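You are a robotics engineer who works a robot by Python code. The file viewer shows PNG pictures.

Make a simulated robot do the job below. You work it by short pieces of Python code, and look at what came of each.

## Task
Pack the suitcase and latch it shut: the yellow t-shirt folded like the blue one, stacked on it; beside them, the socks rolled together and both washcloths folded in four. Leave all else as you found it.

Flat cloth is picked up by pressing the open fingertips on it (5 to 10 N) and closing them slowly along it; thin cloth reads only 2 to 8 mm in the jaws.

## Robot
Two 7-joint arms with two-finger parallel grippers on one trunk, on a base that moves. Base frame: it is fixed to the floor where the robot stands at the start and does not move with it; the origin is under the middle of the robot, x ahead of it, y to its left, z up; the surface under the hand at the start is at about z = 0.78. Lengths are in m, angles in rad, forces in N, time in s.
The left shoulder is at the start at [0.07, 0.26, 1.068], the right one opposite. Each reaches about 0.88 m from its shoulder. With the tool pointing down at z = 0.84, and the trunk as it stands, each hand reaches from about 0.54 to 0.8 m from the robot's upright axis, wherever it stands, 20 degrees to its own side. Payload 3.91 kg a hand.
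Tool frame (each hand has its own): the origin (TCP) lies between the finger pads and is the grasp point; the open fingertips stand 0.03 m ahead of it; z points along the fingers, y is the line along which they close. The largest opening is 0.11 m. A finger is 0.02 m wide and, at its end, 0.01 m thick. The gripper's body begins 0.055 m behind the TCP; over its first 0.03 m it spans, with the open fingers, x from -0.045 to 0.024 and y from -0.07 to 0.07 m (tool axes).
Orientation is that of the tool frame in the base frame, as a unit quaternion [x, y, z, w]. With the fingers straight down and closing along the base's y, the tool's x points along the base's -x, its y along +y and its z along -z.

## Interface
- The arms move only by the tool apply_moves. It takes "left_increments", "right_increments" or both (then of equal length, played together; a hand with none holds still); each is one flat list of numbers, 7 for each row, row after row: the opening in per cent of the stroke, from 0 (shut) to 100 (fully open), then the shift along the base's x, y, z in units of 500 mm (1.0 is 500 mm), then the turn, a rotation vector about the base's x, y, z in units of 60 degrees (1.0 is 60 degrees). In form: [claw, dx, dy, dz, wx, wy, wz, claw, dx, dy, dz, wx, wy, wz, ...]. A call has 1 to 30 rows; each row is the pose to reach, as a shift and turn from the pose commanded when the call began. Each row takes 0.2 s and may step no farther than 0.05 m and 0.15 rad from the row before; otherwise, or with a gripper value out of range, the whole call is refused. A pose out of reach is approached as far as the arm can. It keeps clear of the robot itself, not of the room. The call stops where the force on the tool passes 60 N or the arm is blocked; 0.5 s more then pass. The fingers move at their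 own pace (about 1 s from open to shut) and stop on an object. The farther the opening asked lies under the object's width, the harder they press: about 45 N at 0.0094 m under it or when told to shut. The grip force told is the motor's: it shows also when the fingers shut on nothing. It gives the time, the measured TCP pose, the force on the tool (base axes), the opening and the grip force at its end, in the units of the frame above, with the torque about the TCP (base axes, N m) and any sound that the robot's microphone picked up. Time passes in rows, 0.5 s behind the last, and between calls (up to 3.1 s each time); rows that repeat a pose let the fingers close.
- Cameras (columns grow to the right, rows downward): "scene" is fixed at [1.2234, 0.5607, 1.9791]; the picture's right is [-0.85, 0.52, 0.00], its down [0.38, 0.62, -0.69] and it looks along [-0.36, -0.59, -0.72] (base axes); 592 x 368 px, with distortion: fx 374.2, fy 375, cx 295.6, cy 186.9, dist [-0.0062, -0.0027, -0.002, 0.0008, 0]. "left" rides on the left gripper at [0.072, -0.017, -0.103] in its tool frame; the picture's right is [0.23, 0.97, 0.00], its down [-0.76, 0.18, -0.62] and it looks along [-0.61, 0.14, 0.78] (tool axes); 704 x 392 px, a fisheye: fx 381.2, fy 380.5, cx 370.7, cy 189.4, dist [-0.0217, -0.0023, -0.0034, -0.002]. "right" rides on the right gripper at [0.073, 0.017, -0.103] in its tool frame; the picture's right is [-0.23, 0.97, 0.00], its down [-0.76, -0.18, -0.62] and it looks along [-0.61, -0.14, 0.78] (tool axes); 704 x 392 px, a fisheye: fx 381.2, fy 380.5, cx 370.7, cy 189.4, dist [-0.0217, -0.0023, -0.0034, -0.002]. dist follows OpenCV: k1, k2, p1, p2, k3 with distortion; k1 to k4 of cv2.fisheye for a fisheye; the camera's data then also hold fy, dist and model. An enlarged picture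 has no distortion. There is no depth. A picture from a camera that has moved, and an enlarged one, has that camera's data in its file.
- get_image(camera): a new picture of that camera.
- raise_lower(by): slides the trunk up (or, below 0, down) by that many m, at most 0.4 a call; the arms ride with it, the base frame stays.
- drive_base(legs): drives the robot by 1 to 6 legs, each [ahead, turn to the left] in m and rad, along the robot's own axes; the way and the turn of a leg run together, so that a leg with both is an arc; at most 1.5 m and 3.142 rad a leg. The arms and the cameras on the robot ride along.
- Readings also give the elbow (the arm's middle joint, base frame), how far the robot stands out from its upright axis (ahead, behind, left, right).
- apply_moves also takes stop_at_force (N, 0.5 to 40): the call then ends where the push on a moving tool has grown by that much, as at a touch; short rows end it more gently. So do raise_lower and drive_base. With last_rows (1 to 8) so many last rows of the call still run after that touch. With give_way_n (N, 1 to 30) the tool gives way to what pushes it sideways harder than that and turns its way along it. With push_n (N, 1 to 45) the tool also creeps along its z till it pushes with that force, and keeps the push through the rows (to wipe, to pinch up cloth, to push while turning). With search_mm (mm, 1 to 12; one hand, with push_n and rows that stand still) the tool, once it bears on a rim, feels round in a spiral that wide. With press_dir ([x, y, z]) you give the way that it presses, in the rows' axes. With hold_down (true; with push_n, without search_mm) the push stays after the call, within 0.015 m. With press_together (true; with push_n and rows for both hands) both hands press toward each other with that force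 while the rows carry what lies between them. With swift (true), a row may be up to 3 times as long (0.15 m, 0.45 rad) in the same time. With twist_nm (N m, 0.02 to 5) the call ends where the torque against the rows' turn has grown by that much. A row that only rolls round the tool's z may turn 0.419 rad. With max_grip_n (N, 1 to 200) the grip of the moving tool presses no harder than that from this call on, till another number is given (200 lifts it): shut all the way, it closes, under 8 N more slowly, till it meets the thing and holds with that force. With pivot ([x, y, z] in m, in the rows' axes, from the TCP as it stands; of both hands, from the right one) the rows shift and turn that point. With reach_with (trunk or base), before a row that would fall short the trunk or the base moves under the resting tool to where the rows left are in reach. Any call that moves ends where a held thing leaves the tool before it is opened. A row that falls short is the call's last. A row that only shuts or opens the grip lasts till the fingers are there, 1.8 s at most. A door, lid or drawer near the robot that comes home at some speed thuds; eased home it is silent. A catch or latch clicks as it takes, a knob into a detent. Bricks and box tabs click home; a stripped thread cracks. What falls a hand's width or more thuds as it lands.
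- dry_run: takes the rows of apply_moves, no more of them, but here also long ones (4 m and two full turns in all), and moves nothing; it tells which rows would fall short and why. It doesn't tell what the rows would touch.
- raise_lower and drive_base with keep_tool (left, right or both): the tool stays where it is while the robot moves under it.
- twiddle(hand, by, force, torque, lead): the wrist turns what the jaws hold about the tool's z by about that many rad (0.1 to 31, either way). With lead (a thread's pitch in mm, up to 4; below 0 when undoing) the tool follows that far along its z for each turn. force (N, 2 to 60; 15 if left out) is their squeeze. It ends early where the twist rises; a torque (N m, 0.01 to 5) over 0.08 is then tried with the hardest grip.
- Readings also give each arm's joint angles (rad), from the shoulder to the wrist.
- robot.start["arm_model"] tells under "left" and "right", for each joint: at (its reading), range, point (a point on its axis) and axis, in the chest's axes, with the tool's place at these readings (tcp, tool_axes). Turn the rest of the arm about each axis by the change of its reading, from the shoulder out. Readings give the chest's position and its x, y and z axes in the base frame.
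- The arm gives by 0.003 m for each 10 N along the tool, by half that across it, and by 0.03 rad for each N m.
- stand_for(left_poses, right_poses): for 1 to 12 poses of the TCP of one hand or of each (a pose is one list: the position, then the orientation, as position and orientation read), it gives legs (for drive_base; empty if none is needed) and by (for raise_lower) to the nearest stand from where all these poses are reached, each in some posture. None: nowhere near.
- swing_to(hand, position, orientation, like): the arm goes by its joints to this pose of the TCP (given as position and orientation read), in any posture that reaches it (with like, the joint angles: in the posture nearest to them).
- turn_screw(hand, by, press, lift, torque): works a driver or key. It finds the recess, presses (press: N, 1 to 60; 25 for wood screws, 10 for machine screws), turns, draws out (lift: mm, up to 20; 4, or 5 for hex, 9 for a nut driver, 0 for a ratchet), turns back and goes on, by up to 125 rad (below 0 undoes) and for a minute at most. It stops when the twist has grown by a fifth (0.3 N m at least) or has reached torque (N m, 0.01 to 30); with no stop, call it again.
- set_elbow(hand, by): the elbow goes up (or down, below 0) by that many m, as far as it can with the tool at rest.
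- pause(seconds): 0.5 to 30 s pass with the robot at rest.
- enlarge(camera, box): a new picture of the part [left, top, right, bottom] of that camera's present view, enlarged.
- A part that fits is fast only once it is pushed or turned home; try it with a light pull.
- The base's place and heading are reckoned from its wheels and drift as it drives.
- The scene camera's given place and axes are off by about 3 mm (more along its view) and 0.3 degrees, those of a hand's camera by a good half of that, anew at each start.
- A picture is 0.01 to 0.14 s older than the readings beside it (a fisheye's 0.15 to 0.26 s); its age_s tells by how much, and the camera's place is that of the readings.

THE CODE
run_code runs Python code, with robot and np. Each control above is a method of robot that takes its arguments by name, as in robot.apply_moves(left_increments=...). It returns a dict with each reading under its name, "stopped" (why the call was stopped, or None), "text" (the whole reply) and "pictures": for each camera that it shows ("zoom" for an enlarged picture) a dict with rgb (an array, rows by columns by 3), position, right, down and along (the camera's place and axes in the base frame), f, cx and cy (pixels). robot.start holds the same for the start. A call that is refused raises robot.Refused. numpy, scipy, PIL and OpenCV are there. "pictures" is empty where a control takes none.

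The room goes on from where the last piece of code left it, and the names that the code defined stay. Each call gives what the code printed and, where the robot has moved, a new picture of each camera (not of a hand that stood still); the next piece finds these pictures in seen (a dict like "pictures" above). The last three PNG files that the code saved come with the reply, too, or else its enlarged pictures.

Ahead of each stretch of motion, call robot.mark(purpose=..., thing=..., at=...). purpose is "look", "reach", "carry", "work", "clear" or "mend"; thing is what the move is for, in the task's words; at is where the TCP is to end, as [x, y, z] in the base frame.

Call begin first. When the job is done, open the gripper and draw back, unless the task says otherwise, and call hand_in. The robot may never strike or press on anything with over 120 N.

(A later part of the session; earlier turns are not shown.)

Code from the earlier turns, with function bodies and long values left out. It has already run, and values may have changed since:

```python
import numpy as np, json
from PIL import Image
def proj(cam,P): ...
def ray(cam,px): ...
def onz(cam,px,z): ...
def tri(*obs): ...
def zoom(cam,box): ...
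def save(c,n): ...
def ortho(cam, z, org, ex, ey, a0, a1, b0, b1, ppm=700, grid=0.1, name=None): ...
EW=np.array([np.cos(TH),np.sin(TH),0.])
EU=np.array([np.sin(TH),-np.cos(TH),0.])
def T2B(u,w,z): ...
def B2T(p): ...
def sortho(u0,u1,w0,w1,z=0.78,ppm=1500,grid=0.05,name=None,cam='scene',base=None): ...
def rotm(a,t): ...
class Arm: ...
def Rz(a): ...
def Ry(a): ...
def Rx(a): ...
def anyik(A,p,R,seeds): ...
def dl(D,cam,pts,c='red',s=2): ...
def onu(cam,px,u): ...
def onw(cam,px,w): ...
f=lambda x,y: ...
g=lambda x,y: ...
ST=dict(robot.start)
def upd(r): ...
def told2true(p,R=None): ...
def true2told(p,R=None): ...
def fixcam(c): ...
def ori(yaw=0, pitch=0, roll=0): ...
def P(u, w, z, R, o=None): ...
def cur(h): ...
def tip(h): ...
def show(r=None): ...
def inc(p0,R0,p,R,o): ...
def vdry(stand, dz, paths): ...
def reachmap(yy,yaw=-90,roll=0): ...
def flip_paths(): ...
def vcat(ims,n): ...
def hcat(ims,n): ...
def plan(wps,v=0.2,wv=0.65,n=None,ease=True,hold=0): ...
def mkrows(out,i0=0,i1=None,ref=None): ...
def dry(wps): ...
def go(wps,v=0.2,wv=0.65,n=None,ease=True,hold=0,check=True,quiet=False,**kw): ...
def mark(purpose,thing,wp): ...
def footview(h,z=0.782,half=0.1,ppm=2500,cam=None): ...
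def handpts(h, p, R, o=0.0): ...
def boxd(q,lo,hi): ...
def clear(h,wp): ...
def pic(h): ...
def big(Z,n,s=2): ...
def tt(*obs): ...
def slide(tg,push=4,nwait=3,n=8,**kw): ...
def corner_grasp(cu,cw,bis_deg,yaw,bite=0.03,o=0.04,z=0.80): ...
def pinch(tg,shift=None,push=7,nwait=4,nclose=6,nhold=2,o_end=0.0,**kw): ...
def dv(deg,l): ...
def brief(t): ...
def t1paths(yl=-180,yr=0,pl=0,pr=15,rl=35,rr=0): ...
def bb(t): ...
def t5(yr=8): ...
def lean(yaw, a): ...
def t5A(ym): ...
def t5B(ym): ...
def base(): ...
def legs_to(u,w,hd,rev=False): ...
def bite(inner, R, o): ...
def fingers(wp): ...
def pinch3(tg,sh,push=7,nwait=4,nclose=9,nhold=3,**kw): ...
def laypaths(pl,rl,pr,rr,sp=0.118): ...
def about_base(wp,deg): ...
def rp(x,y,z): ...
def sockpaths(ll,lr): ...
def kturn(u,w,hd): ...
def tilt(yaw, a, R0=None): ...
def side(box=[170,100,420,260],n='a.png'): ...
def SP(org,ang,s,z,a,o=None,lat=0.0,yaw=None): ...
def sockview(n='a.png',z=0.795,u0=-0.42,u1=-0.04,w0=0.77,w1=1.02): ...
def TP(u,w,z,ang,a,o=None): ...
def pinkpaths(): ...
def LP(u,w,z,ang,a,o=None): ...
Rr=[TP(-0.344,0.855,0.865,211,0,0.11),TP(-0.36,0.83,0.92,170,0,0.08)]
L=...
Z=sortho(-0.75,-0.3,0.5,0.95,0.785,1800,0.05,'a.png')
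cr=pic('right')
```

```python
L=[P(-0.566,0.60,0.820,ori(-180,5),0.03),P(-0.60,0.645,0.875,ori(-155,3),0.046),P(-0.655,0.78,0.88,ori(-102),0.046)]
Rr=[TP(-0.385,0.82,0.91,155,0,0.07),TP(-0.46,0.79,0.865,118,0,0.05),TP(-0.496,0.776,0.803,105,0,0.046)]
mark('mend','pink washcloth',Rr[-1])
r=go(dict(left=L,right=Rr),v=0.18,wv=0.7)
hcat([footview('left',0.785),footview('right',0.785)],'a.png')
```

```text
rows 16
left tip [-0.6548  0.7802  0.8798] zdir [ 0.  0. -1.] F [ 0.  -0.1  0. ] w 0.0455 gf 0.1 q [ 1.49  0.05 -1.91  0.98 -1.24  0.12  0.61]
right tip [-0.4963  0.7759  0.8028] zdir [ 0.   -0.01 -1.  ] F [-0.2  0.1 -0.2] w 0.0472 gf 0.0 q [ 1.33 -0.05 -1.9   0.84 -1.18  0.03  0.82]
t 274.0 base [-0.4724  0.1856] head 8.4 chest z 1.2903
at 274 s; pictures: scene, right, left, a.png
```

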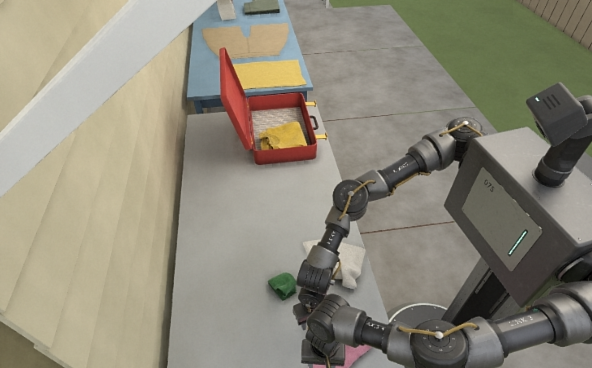

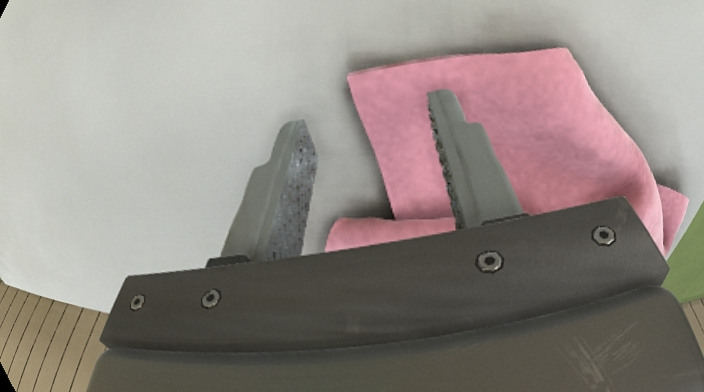

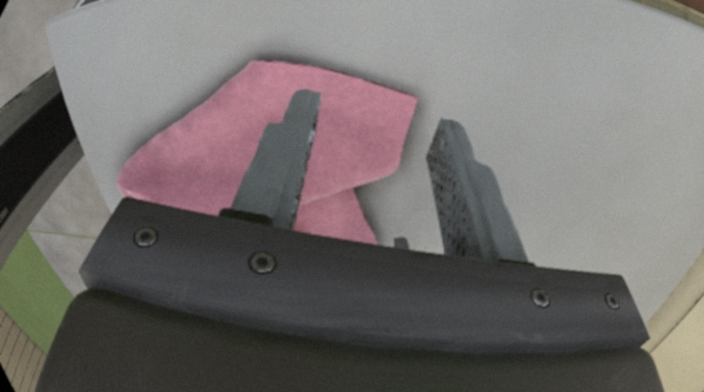

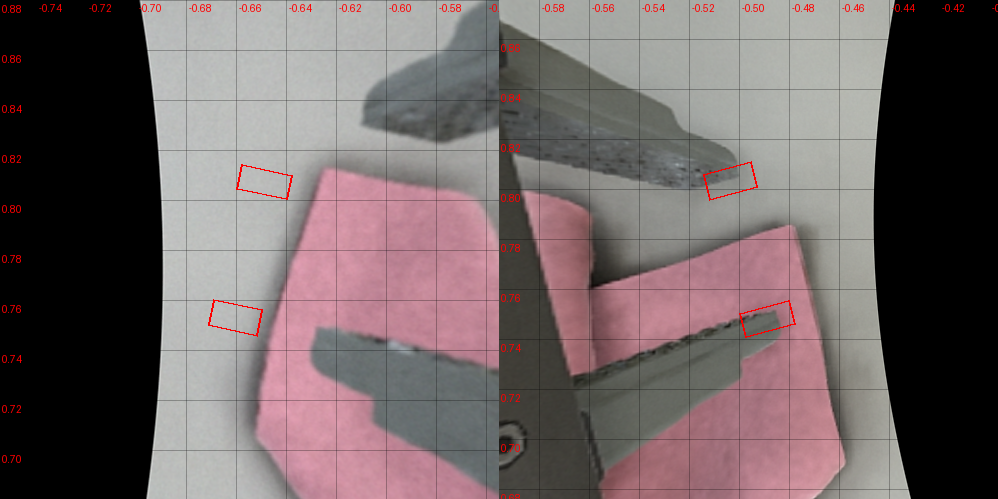

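```python
wp=TP(-0.4945,0.7765,0.786,105,0,0.046)
mark('reach','pink washcloth',wp)
r=pinch3(dict(right=wp),dict(right=(*dv(285,0.018),0)))
print(ST['right_width'])
if ST['right_width']>0.0015:
    Rr=[TP(-0.47,0.765,0.81,100,0,0),TP(-0.435,0.775,0.825,92,0,0)]
    L=[P(-0.645,0.785,0.87,ori(-102),0.046),P(-0.611,0.80,0.805,ori(-102),0.046)]
    mark('reach','pink washcloth',L[-1])
    r=go(dict(left=L,right=Rr),v=0.1)
hcat([footview('left',0.785),footview('right',0.785)],'a.png')
```

```text
left tip [-0.6548  0.7797  0.88  ] zdir [-0.  0. -1.] F [ 0.2 -0.   0.2] w 0.0455 gf 0.1 q [ 1.49  0.05 -1.91  0.98 -1.23  0.12  0.61]
right tip [-0.4903  0.7606  0.783 ] zdir [-0.  0. -1.] F [-0.5  2.   7. ] w 0.0056 gf 4.7 q [ 1.29 -0.01 -1.89  0.93 -1.15 -0.04  0.86]
t 277.8 base [-0.4724  0.1857] head 8.4 chest z 1.2903
0.0056
rows 8
left tip [-0.6108  0.8004  0.8053] zdir [ 0. -0. -1.] F [0.1 0.  0. ] w 0.0455 gf 0.1 q [ 1.31 -0.28 -2.24  0.36 -1.09  0.44  0.48]
right tip [-0.434   0.7732  0.8212] zdir [-0.  0. -1.] F [-0.2 -0.2 -0.3] w 0.0036 gf 44.4 q [ 1.34  0.17 -1.79  1.13 -1.24 -0.1   1.08]
t 279.9 base [-0.4724  0.1856] head 8.4 chest z 1.2907
at 280 s; pictures: scene, right, left, a.png
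```

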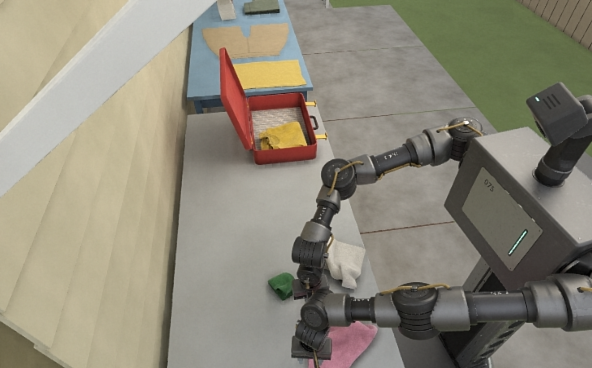

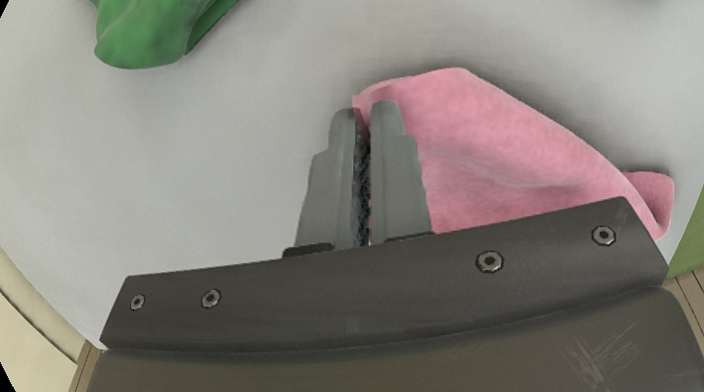

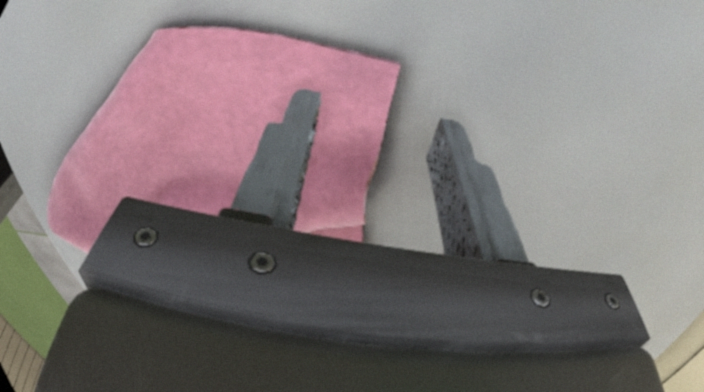

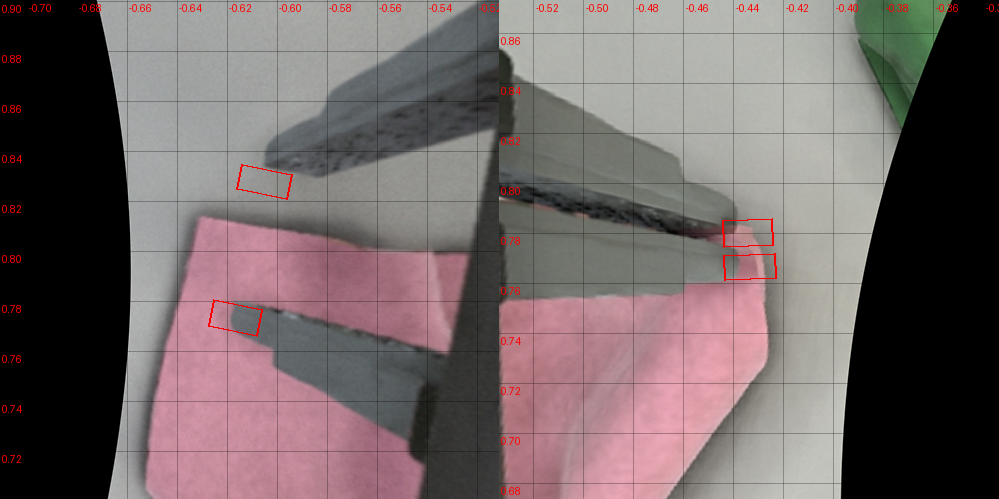

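```python
wp=P(-0.617,0.803,0.786,ori(-102),0.046)
print(bb(dry(dict(left=[wp,P(-0.62,0.785,0.78,ori(-102),0.0)]))))
def two(w,z,pitch,uc=-0.56,sep=0.218,o=0):
    return P(uc-sep/2,w,z,ori(-90,pitch),o),P(uc+sep/2,w,z,ori(90,pitch),o)
def pair(lst,**k):
    x=[two(*a,**k) for a in lst]; return dict(left=[a[0] for a in x],right=[a[1] for a in x])
path=[(0.78,0.85,0),(0.74,0.95,0),(0.66,1.05,0),(0.55,1.06,0),(0.49,1.05,0),(0.49,0.97,0),(0.56,0.92,0),(0.66,0.84,0),(0.735,0.80,0),(0.68,0.85,0),(0.6,0.87,0),(0.52,0.84,0),(0.48,0.80,10)]
for st in [(-0.472,0.186,8.4),(-0.465,0.13,8.4),(-0.46,0.10,8.4),(-0.455,0.07,8.4)]:
    print(st,bb(vdry(st,0.222,pair(path))['text']))
print(robot.start['arm_model']['right'])
```

```text
every row is in reach
(-0.472, 0.186, 8.4) left : row 5 (row 5: joint 4 at its end; short by 0.007 m and 0.0 rad)
(-0.465, 0.13, 8.4) every row is in reach
(-0.46, 0.1, 8.4) left : row 1, 2 (row 1: joint 3 at its end; short by 0.06 m and 0.105 rad)
(-0.455, 0.07, 8.4) left : row 1, 2, 9 (row 1: joint 3 at its end; short by 0.099 m and 0.157 rad) | right : row 1, 2 (row 1: joint 3 at its end; short by 0.028 m and 0.0 rad)
{'at': [2.18411, 0.44035, -2.1108, 1.6064, -1.30132, 0.53966, 2.65831], 'range': [[-1.15192, 2.96706], [-0.40143, 2.56563], [-2.56563, 2.56563], [0.03491, 2.51327], [-1.46608, 1.46608], [-2.00713, 2.00713], [-3.00197, 3.00197]], 'point': [[0.0698, -0.1878, 0.0001], [0.0698, -0.2601, 0.0001], [0.1537, -0.3085, 0.0592], [0.3681, -0.3973, 0.1907], [0.5235, -0.2262, 0.1536], [0.5588, -0.2446, 0.0871], [0.5587, -0.2446, 0.0321]], 'axis': [[0.0, -1.0, 0.0], [0.5758, 0.0, -0.8176], [0.7396, -0.4262, 0.5209], [-0.3147, 0.4651, 0.8274], [0.7604, -0.3983, 0.513], [0.4639, 0.8859, 0.0002], [-0.0007, 0.0006, -1.0]], 'slides': [False, False, False, False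, False, False, False], 'tcp': [0.5587, -0.2445, -0.1029], 'tool_axes': [[-1.0, -0.0008, 0.0007], [-0.0008, 1.0, 0.0006], [-0.0007, 0.0006, -1.0]]}
at 280 s; pictures: scene
```

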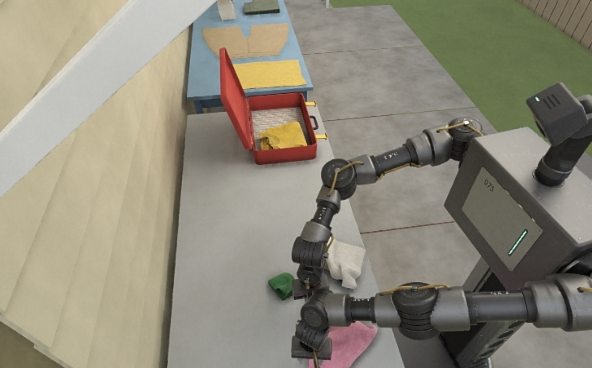

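```python
mark('reach','pink washcloth',wp)
r=pinch3(dict(left=wp),dict(left=(*dv(258,0.018),0)),nhold=4)
if ST['left_width']>0.0015:
    W=pair([(0.77,0.86,0),(0.735,0.96,0),(0.68,1.05,0)],sep=0.212)
    W['left'][0]=P(-0.645,0.775,0.86,ori(-96),0); W['right'][0]=P(-0.445,0.77,0.865,ori(90),0)
    mark('work','pink washcloth',W['right'][-1])
    r=go(W,v=0.16)
Z=zoom('scene',[280,255,420,368]); big(Z,'b.png',2)
```

```text
left tip [-0.6202  0.7865  0.7835] zdir [ 0.  0. -1.] F [0.3 1.  7.8] w 0.0026 gf 44.3 q [ 1.28 -0.19 -2.08  0.48 -1.1   0.24  0.46]
right tip [-0.4341  0.7731  0.8223] zdir [ 0.  0. -1.] F [-0.1 -0.2 -0.3] w 0.0036 gf 45.1 q [ 1.34  0.17 -1.79  1.12 -1.24 -0.1   1.08]
t 283.8 base [-0.4724  0.1856] head 8.4 chest z 1.2907
rows 12
left tip [-0.6673  0.6793  1.0474] zdir [-0.   -0.01 -1.  ] F [ 0.5  0.4 -0.1] w 0.0026 gf 45.7 q [ 1.93  0.27 -1.97  1.77 -1.22  0.29  1.33]
right tip [-0.4539  0.6807  1.0495] zdir [-0.   -0.01 -1.  ] F [-0.1 -0.1 -0.4] w 0.0036 gf 45.0 q [ 1.95  0.2  -1.94  1.85 -1.19  0.28  1.78]
t 286.7 base [-0.4724  0.1856] head 8.4 chest z 1.2905
at 287 s; pictures: scene, right, left, b.png
```

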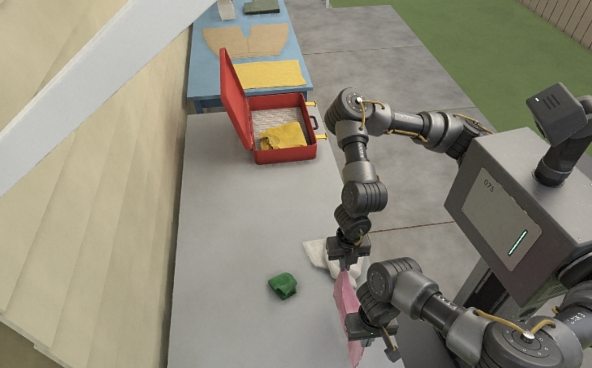

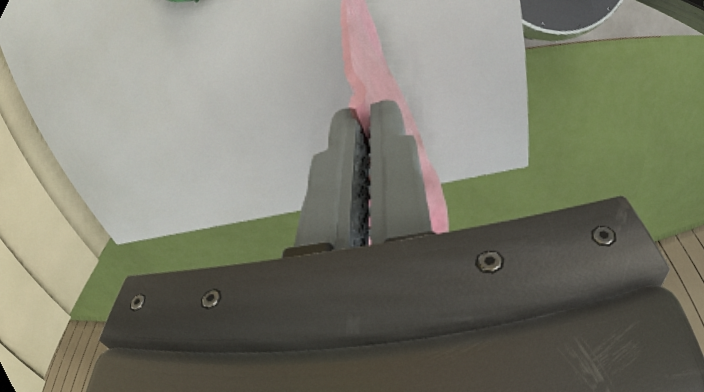

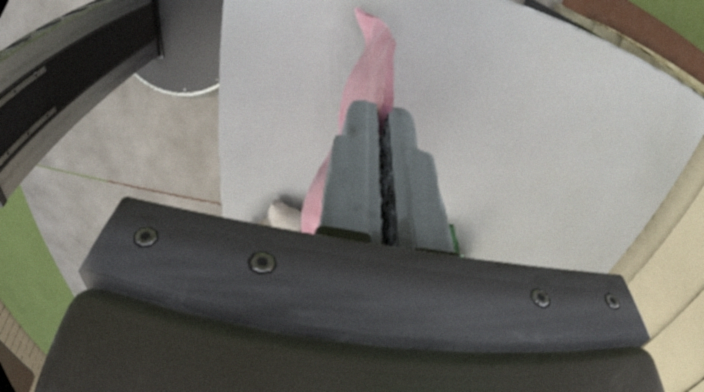

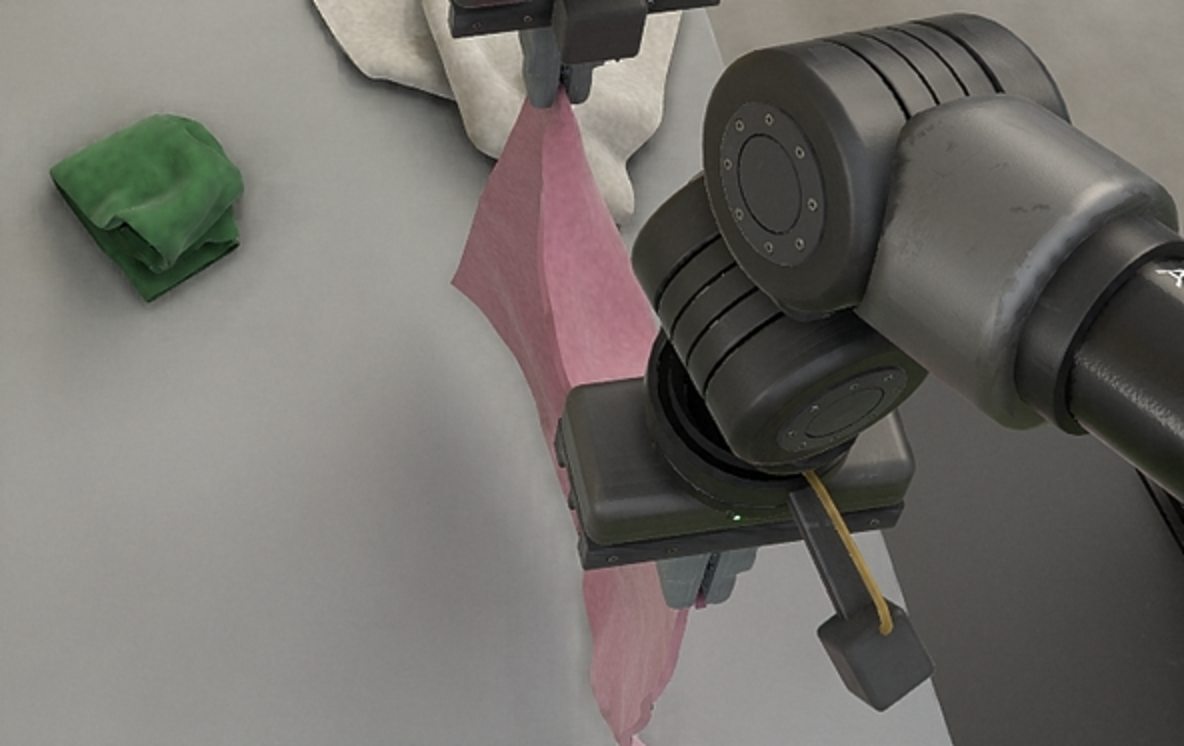

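```python
cl=pic('left'); cr=pic('right')
Zl=fixcam(zoom('left',[270,0,470,240])); Zr=fixcam(zoom('right',[280,0,500,240]))
hcat([Image.fromarray(Zl['rgb']),Image.fromarray(Zr['rgb'])],'a.png')
Z2=zoom('scene',[325,320,395,368]); big(Z2,'b.png',2)
print(Zl['rgb'].shape,Zr['rgb'].shape)
print(B2T(onz(Z,g(453,283),0.80)),B2T(onz(Z,g(453,283),0.81)))
```

```text
(704, 704, 3) (704, 704, 3)
[-0.4147  0.703   0.8   ] [-0.4196  0.7047  0.81  ]
at 291 s; pictures: a.png, b.png
```

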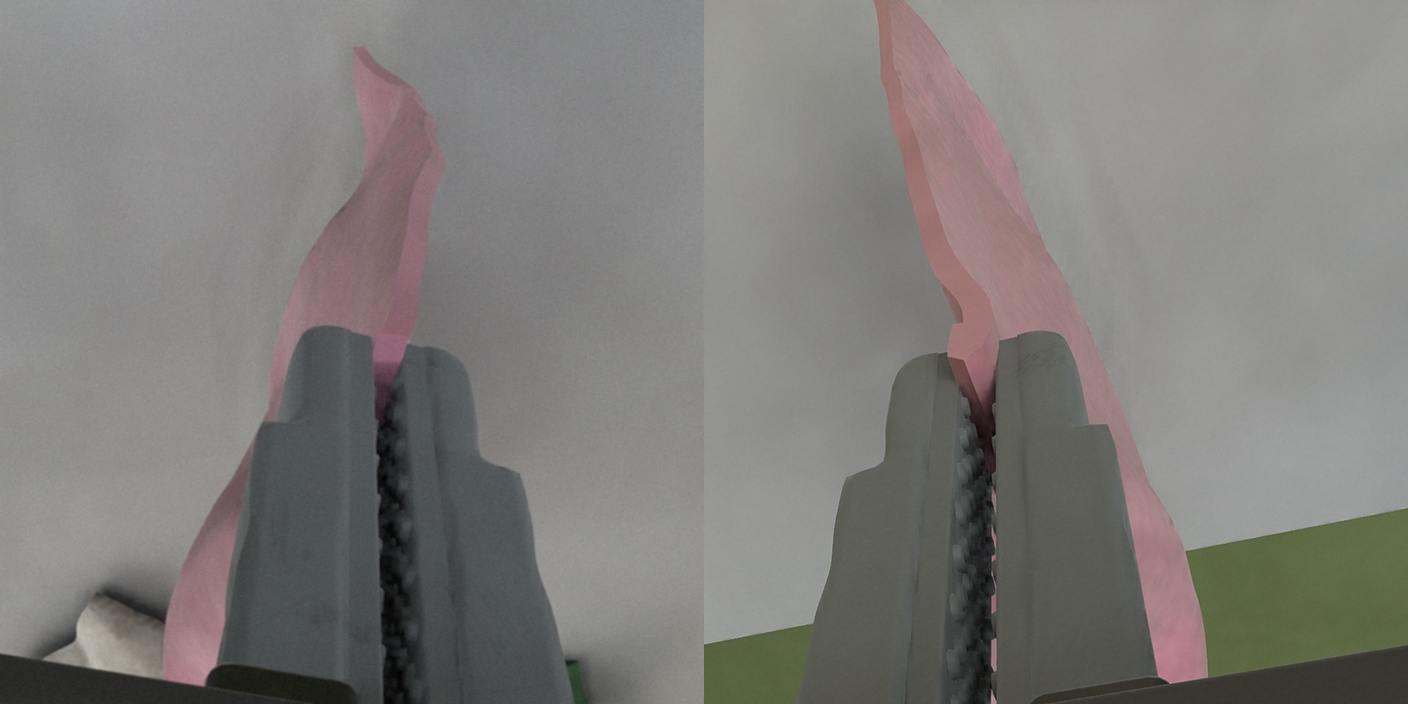

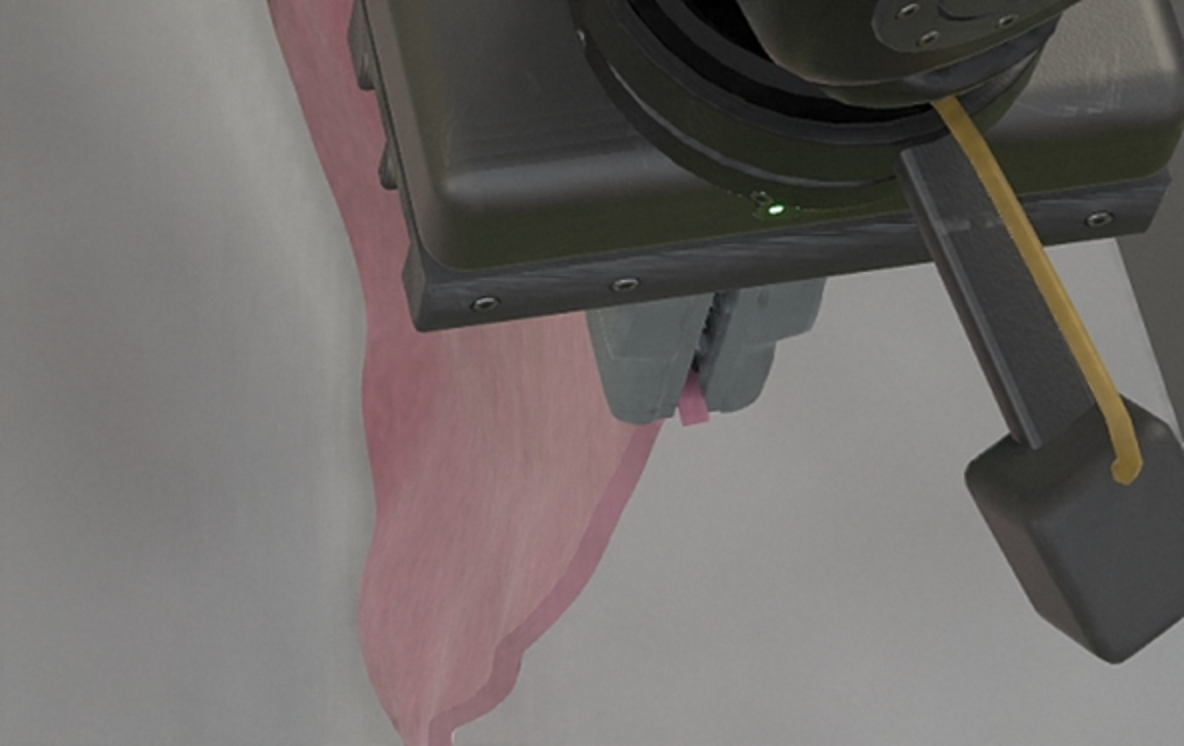

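```python
for z in(0.79,0.80,0.81): print(B2T(onz(Zl,(358,48),z)).round(3),B2T(onz(Zr,(880-704,0),z)).round(3))
# table edges seen by the right camera
for px in[(527,166),(523,40),(118,243),(440,183)]: print(px,B2T(onz(cr,px,0.781)).round(3))
for px in[(222,10),(220,100),(222,215)]: print(px,B2T(onz(cl,px,0.781)).round(3))
# belly of the top edge
for z in(1.0,1.02,1.03): print(z,B2T(onz(Z,g(565,385),z)).round(3),B2T(onz(Z,g(655,340),z)).round(3))
```

```text
[-0.664  0.681  0.79 ] [-0.429  0.714  0.79 ]
[-0.665  0.681  0.8  ] [-0.428  0.713  0.8  ]
[-0.667  0.68   0.81 ] [-0.427  0.712  0.81 ]
(527, 166) [-0.701  0.518  0.781]
(523, 40) [-0.522  0.519  0.781]
(118, 243) [-0.705  1.221  0.781]
(440, 183) [-0.702  0.642  0.781]
(222, 10) [-0.637  0.52   0.781]
(220, 100) [-0.524  0.524  0.781]
(222, 215) [-0.33   0.523  0.781]
1.0 [-0.565  0.7    1.   ] [-0.551  0.658  1.   ]
1.02 [-0.574  0.704  1.02 ] [-0.561  0.663  1.02 ]
1.03 [-0.579  0.706  1.03 ] [-0.565  0.665  1.03 ]
at 291 s; pictures: none, as the robot has not moved
```

```python
path=[(0.57,1.055,-8),(0.48,1.035,-18),(0.475,0.985,-20),(0.56,0.925,-15),(0.645,0.86,-8),(0.70,0.817,-3)]
W=pair(path,uc=-0.557,sep=0.223)
print(bb(dry(W)))
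mark('work','pink washcloth',W['right'][-1])
r=go(W,v=0.13)
Z=sortho(-0.72,-0.36,0.42,0.78,0.785,2200,0.02,'a.png'); big(Z,'b.png',2)
```

```text
every row is in reach
rows 22
left tip [-0.6683  0.6999  0.8167] zdir [ 0.   -0.05 -1.  ] F [ 0.3 -0.2  0.1] w 0.0023 gf 44.8 q [ 1.48  0.13 -2.16  1.33 -0.99  0.09  1.1 ]
right tip [-0.4458  0.6998  0.8165] zdir [-0.   -0.05 -1.  ] F [-0.1 -0.4 -0.3] w 0.0036 gf 45.2 q [ 1.49  0.12 -2.16  1.46 -0.96  0.04  1.5 ]
t 295.9 base [-0.4724  0.1856] head 8.4 chest z 1.2945
at 296 s; pictures: scene, right, left, a.png, b.png
```

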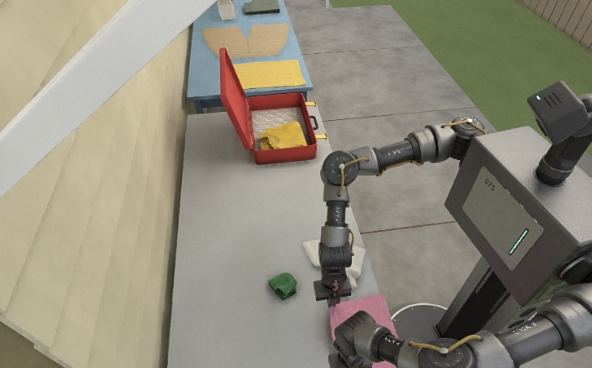

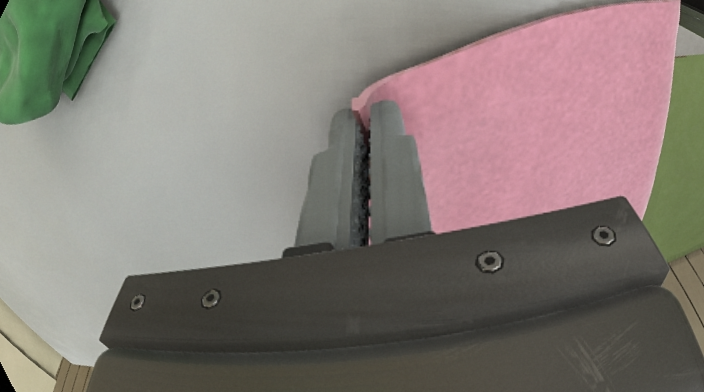

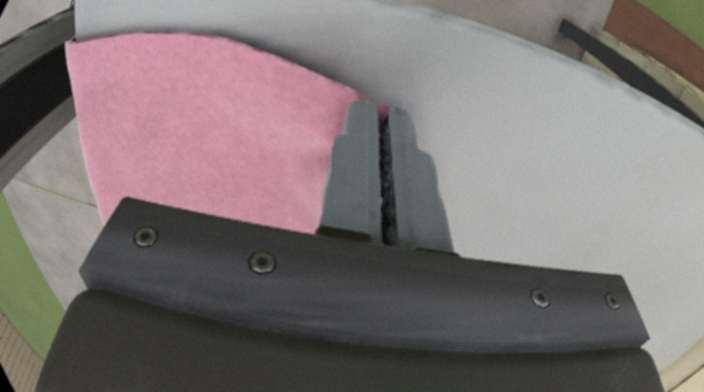

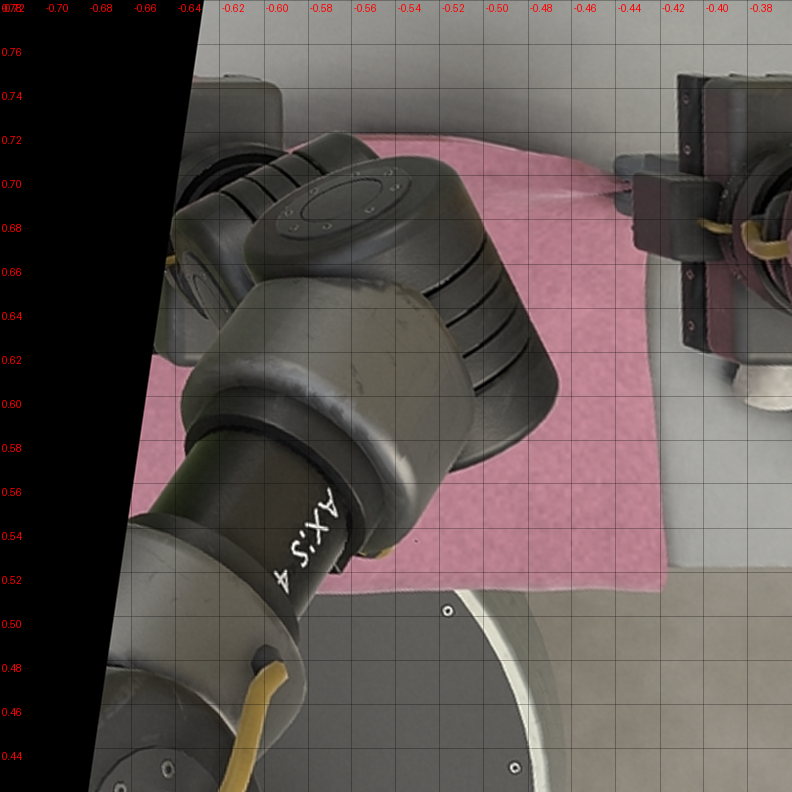

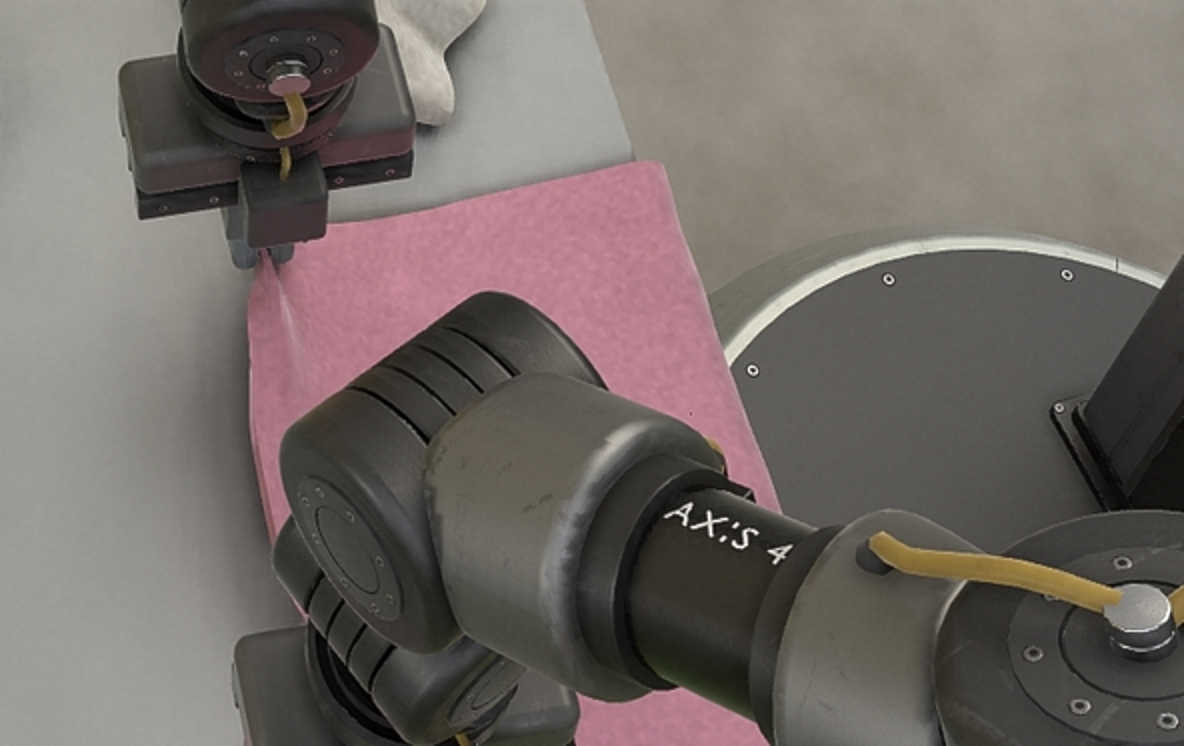

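```python
Zl=fixcam(zoom('left',[30,0,170,140])); Zr=fixcam(zoom('right',[590,0,704,110]))
hcat([Image.fromarray(Zl['rgb']),Image.fromarray(Zr['rgb'])],'a.png')
Zs=zoom('scene',[365,285,400,315]); big(Zs,'b.png',1)
print(tip('left'),tip('right'))
```

```text
[-0.6683  0.6999  0.8167] [-0.4458  0.6998  0.8165]
at 297 s; pictures: a.png, b.png
```

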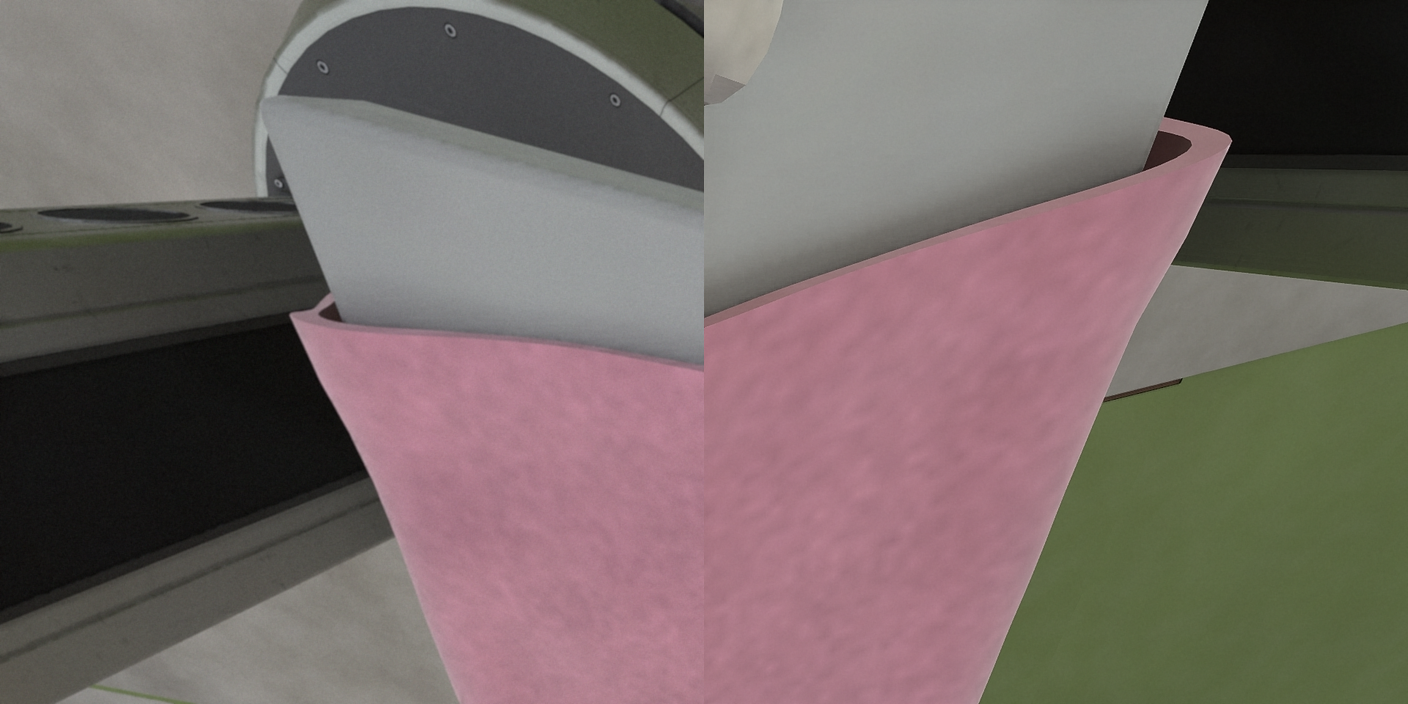

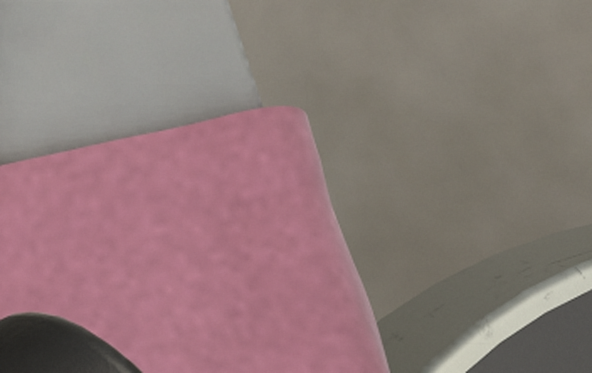

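```python
W=pair([(0.74,0.812,3),(0.778,0.808,8)],uc=-0.557,sep=0.225)
print(bb(dry(W)))
mark('work','pink washcloth',W['right'][-1])
r=go(W,v=0.1)
cl=pic('left'); cr=pic('right')
ims=[ortho(c,0.785,[0,0],EU,EW,-0.74,-0.38,0.48,0.84,ppm=1700,grid=0.02) for c in(cl,cr)]
hcat(ims,'b.png')
Z=sortho(-0.72,-0.36,0.48,0.84,0.785,2000,0.02,'a.png')
```

```text
every row is in reach
rows 6
left tip [-0.6688  0.7779  0.8085] zdir [ 0.    0.14 -0.99] F [ 0.4 -0.1  0.2] w 0.0023 gf 44.8 q [ 1.46  0.09 -2.17  1.14 -0.89  0.02  1.  ]
right tip [-0.4442  0.7784  0.808 ] zdir [ 0.01  0.14 -0.99] F [-0.1  0.1 -0.4] w 0.0036 gf 44.8 q [ 1.47  0.1  -2.16  1.29 -0.95 -0.08  1.38]
t 298.6 base [-0.4724  0.1856] head 8.4 chest z 1.2893
at 299 s; pictures: scene, right, left, b.png, a.png
```

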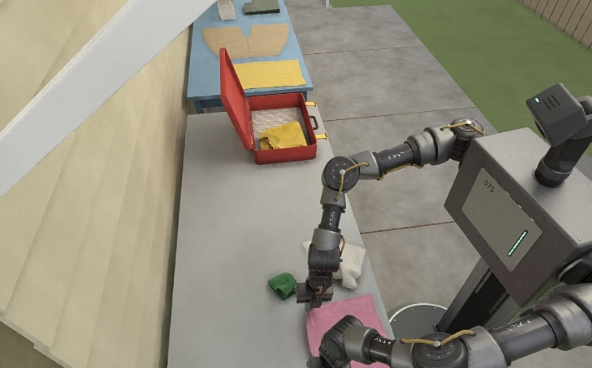

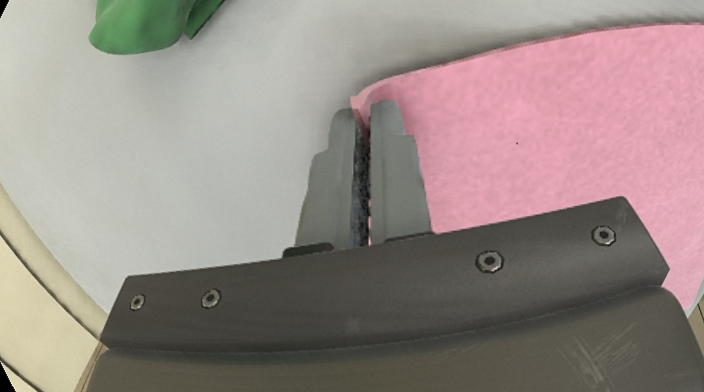

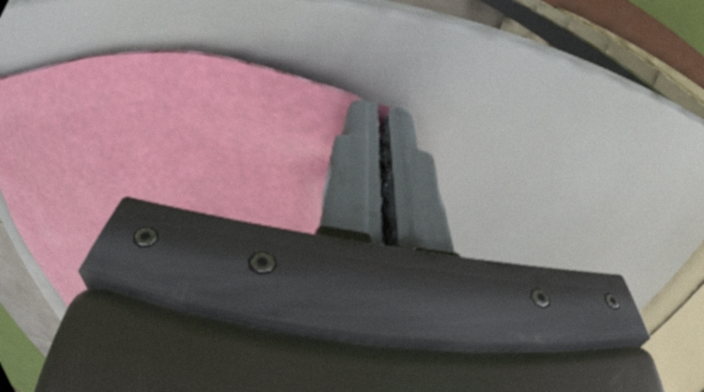

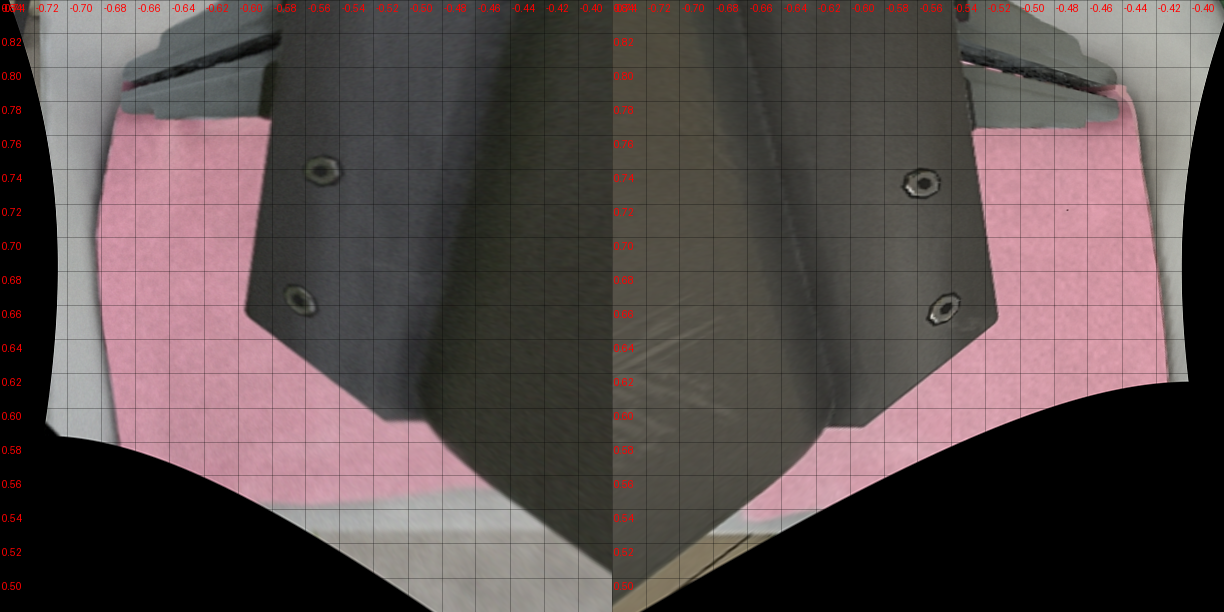

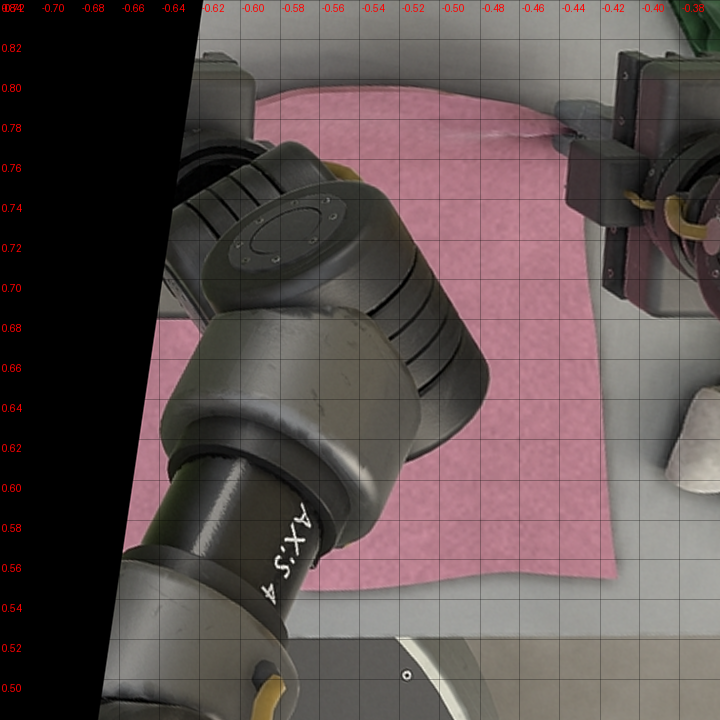

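```python
seq=[(0.08,0.835,8),(0.27,0.862,10),(0.5,0.87,14),(0.75,0.856,22),(0.93,0.823,28),(1.0,0.799,30)]
a0=np.array([-0.669,0.778]); a1=np.array([-0.650,0.547]); b0=np.array([-0.444,0.778]); b1=np.array([-0.426,0.572])
W=dict(left=[P(*(a0+(a1-a0)*s),z,ori(-90+2*s,p),0) for s,z,p in seq],right=[P(*(b0+(b1-b0)*s),z,ori(90+6*s,p),0) for s,z,p in seq])
print(bb(dry(W)))
mark('work','pink washcloth',W['right'][-1])
r=go(W,v=0.085,wv=0.5)
cl=pic('left'); cr=pic('right')
ims=[ortho(c,0.787,[0,0],EU,EW,-0.72,-0.38,0.48,0.74,ppm=1900,grid=0.02) for c in(cl,cr)]
hcat(ims,'b.png')
Z=sortho(-0.72,-0.38,0.48,0.74,0.787,2000,0.02,'a.png')
```

```text
every row is in reach
rows 20
left tip [-0.6507  0.5468  0.7992] zdir [-0.    0.5  -0.87] F [ 0.3 -0.1 -0.5] w 0.0023 gf 45.1 q [ 1.33  0.   -2.41  2.14 -1.29 -1.11  2.19]
right tip [-0.4267  0.5716  0.7997] zdir [-0.    0.5  -0.87] F [-0.3  1.4  0.2] w 0.0036 gf 45.6 q [ 1.36 -0.28 -2.48  2.06 -1.43 -0.85  2.65]
t 303.1 base [-0.4724  0.1856] head 8.4 chest z 1.2905
at 303 s; pictures: scene, right, left, b.png, a.png
```

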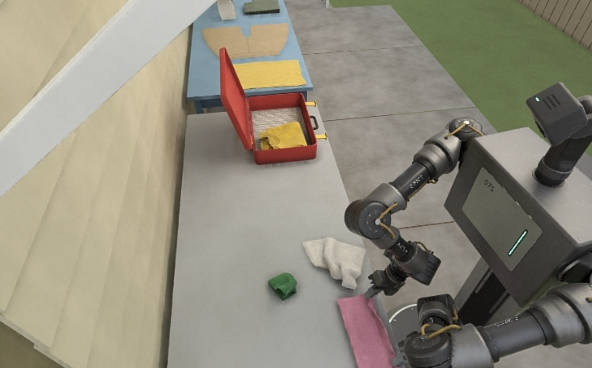

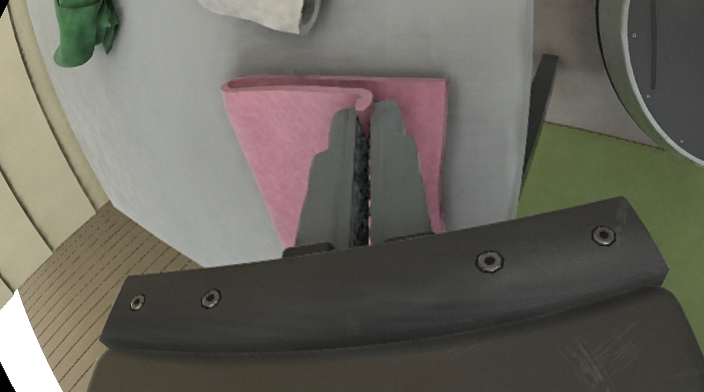

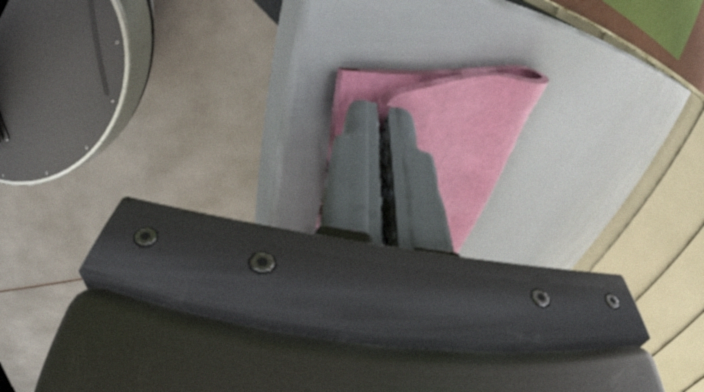

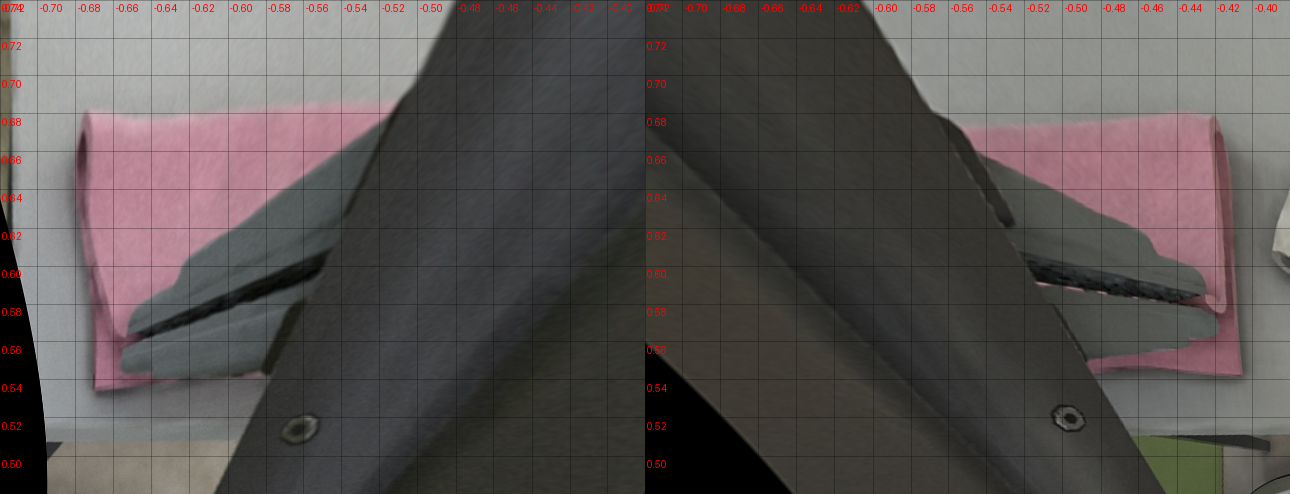

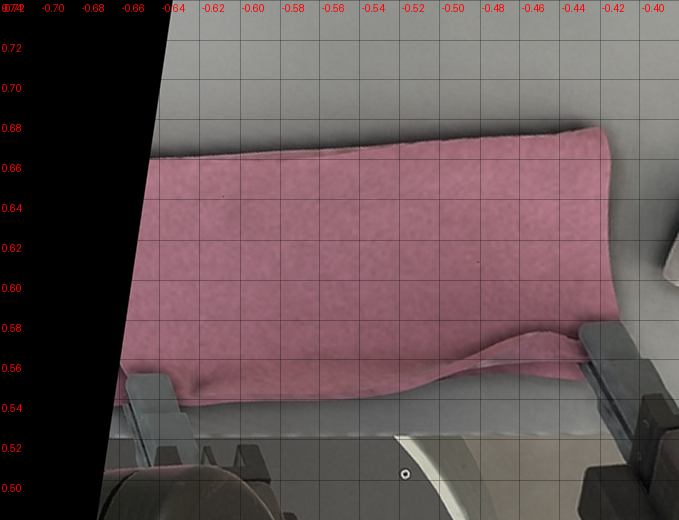

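```python
Wl=[P(-0.650,0.543,0.797,ori(-88,28),0.016),P(-0.650,0.524,0.796,ori(-88,18),0.022),P(-0.648,0.524,0.83,ori(-92,10),0.03),P(-0.60,0.57,0.875,ori(-135,3),0.05),P(-0.545,0.606,0.86,ori(-176,0),0.056)]
Wr=[P(-0.426,0.567,0.797,ori(96,28),0.016),P(-0.424,0.538,0.796,ori(96,16),0.022),P(-0.42,0.54,0.84,ori(100,8),0.03),P(-0.35,0.66,0.905,ori(145,0),0.07),P(-0.335,0.80,0.89,ori(190,0),0.10)]
print(bb(dry(dict(left=Wl,right=Wr))))
mark('clear','pink washcloth',Wl[-1])
r=go(dict(left=Wl[:3],right=Wr[:3]),v=0.07,wv=0.5,quiet=True)
mark('reach','pink washcloth',Wl[-1])
r=go(dict(left=Wl[3:],right=Wr[3:]),v=0.2,wv=0.68)
cl=pic('left'); cr=pic('right')
ims=[ortho(c,0.787,[0,0],EU,EW,-0.72,-0.38,0.48,0.74,ppm=1900,grid=0.02) for c in(cl,cr)]
hcat(ims,'b.png')
Z=sortho(-0.72,-0.38,0.48,0.74,0.787,2000,0.02,'a.png')
```

```text
every row is in reach
rows 14
left tip [-0.5446  0.6059  0.8599] zdir [-0. -0. -1.] F [-0.2  0.   0. ] w 0.0568 gf 0.1 q [ 1.58 -0.06 -2.11  1.72 -1.03 -0.07  0.11]
right tip [-0.3349  0.7993  0.89  ] zdir [ 0.  0. -1.] F [ 0.   0.  -0.2] w 0.1007 gf 0.1 q [ 1.68  0.32 -2.26  1.41 -0.95  0.2  -0.5 ]
t 309.3 base [-0.4724  0.1856] head 8.4 chest z 1.2916
at 309 s; pictures: scene, right, left, b.png, a.png
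```

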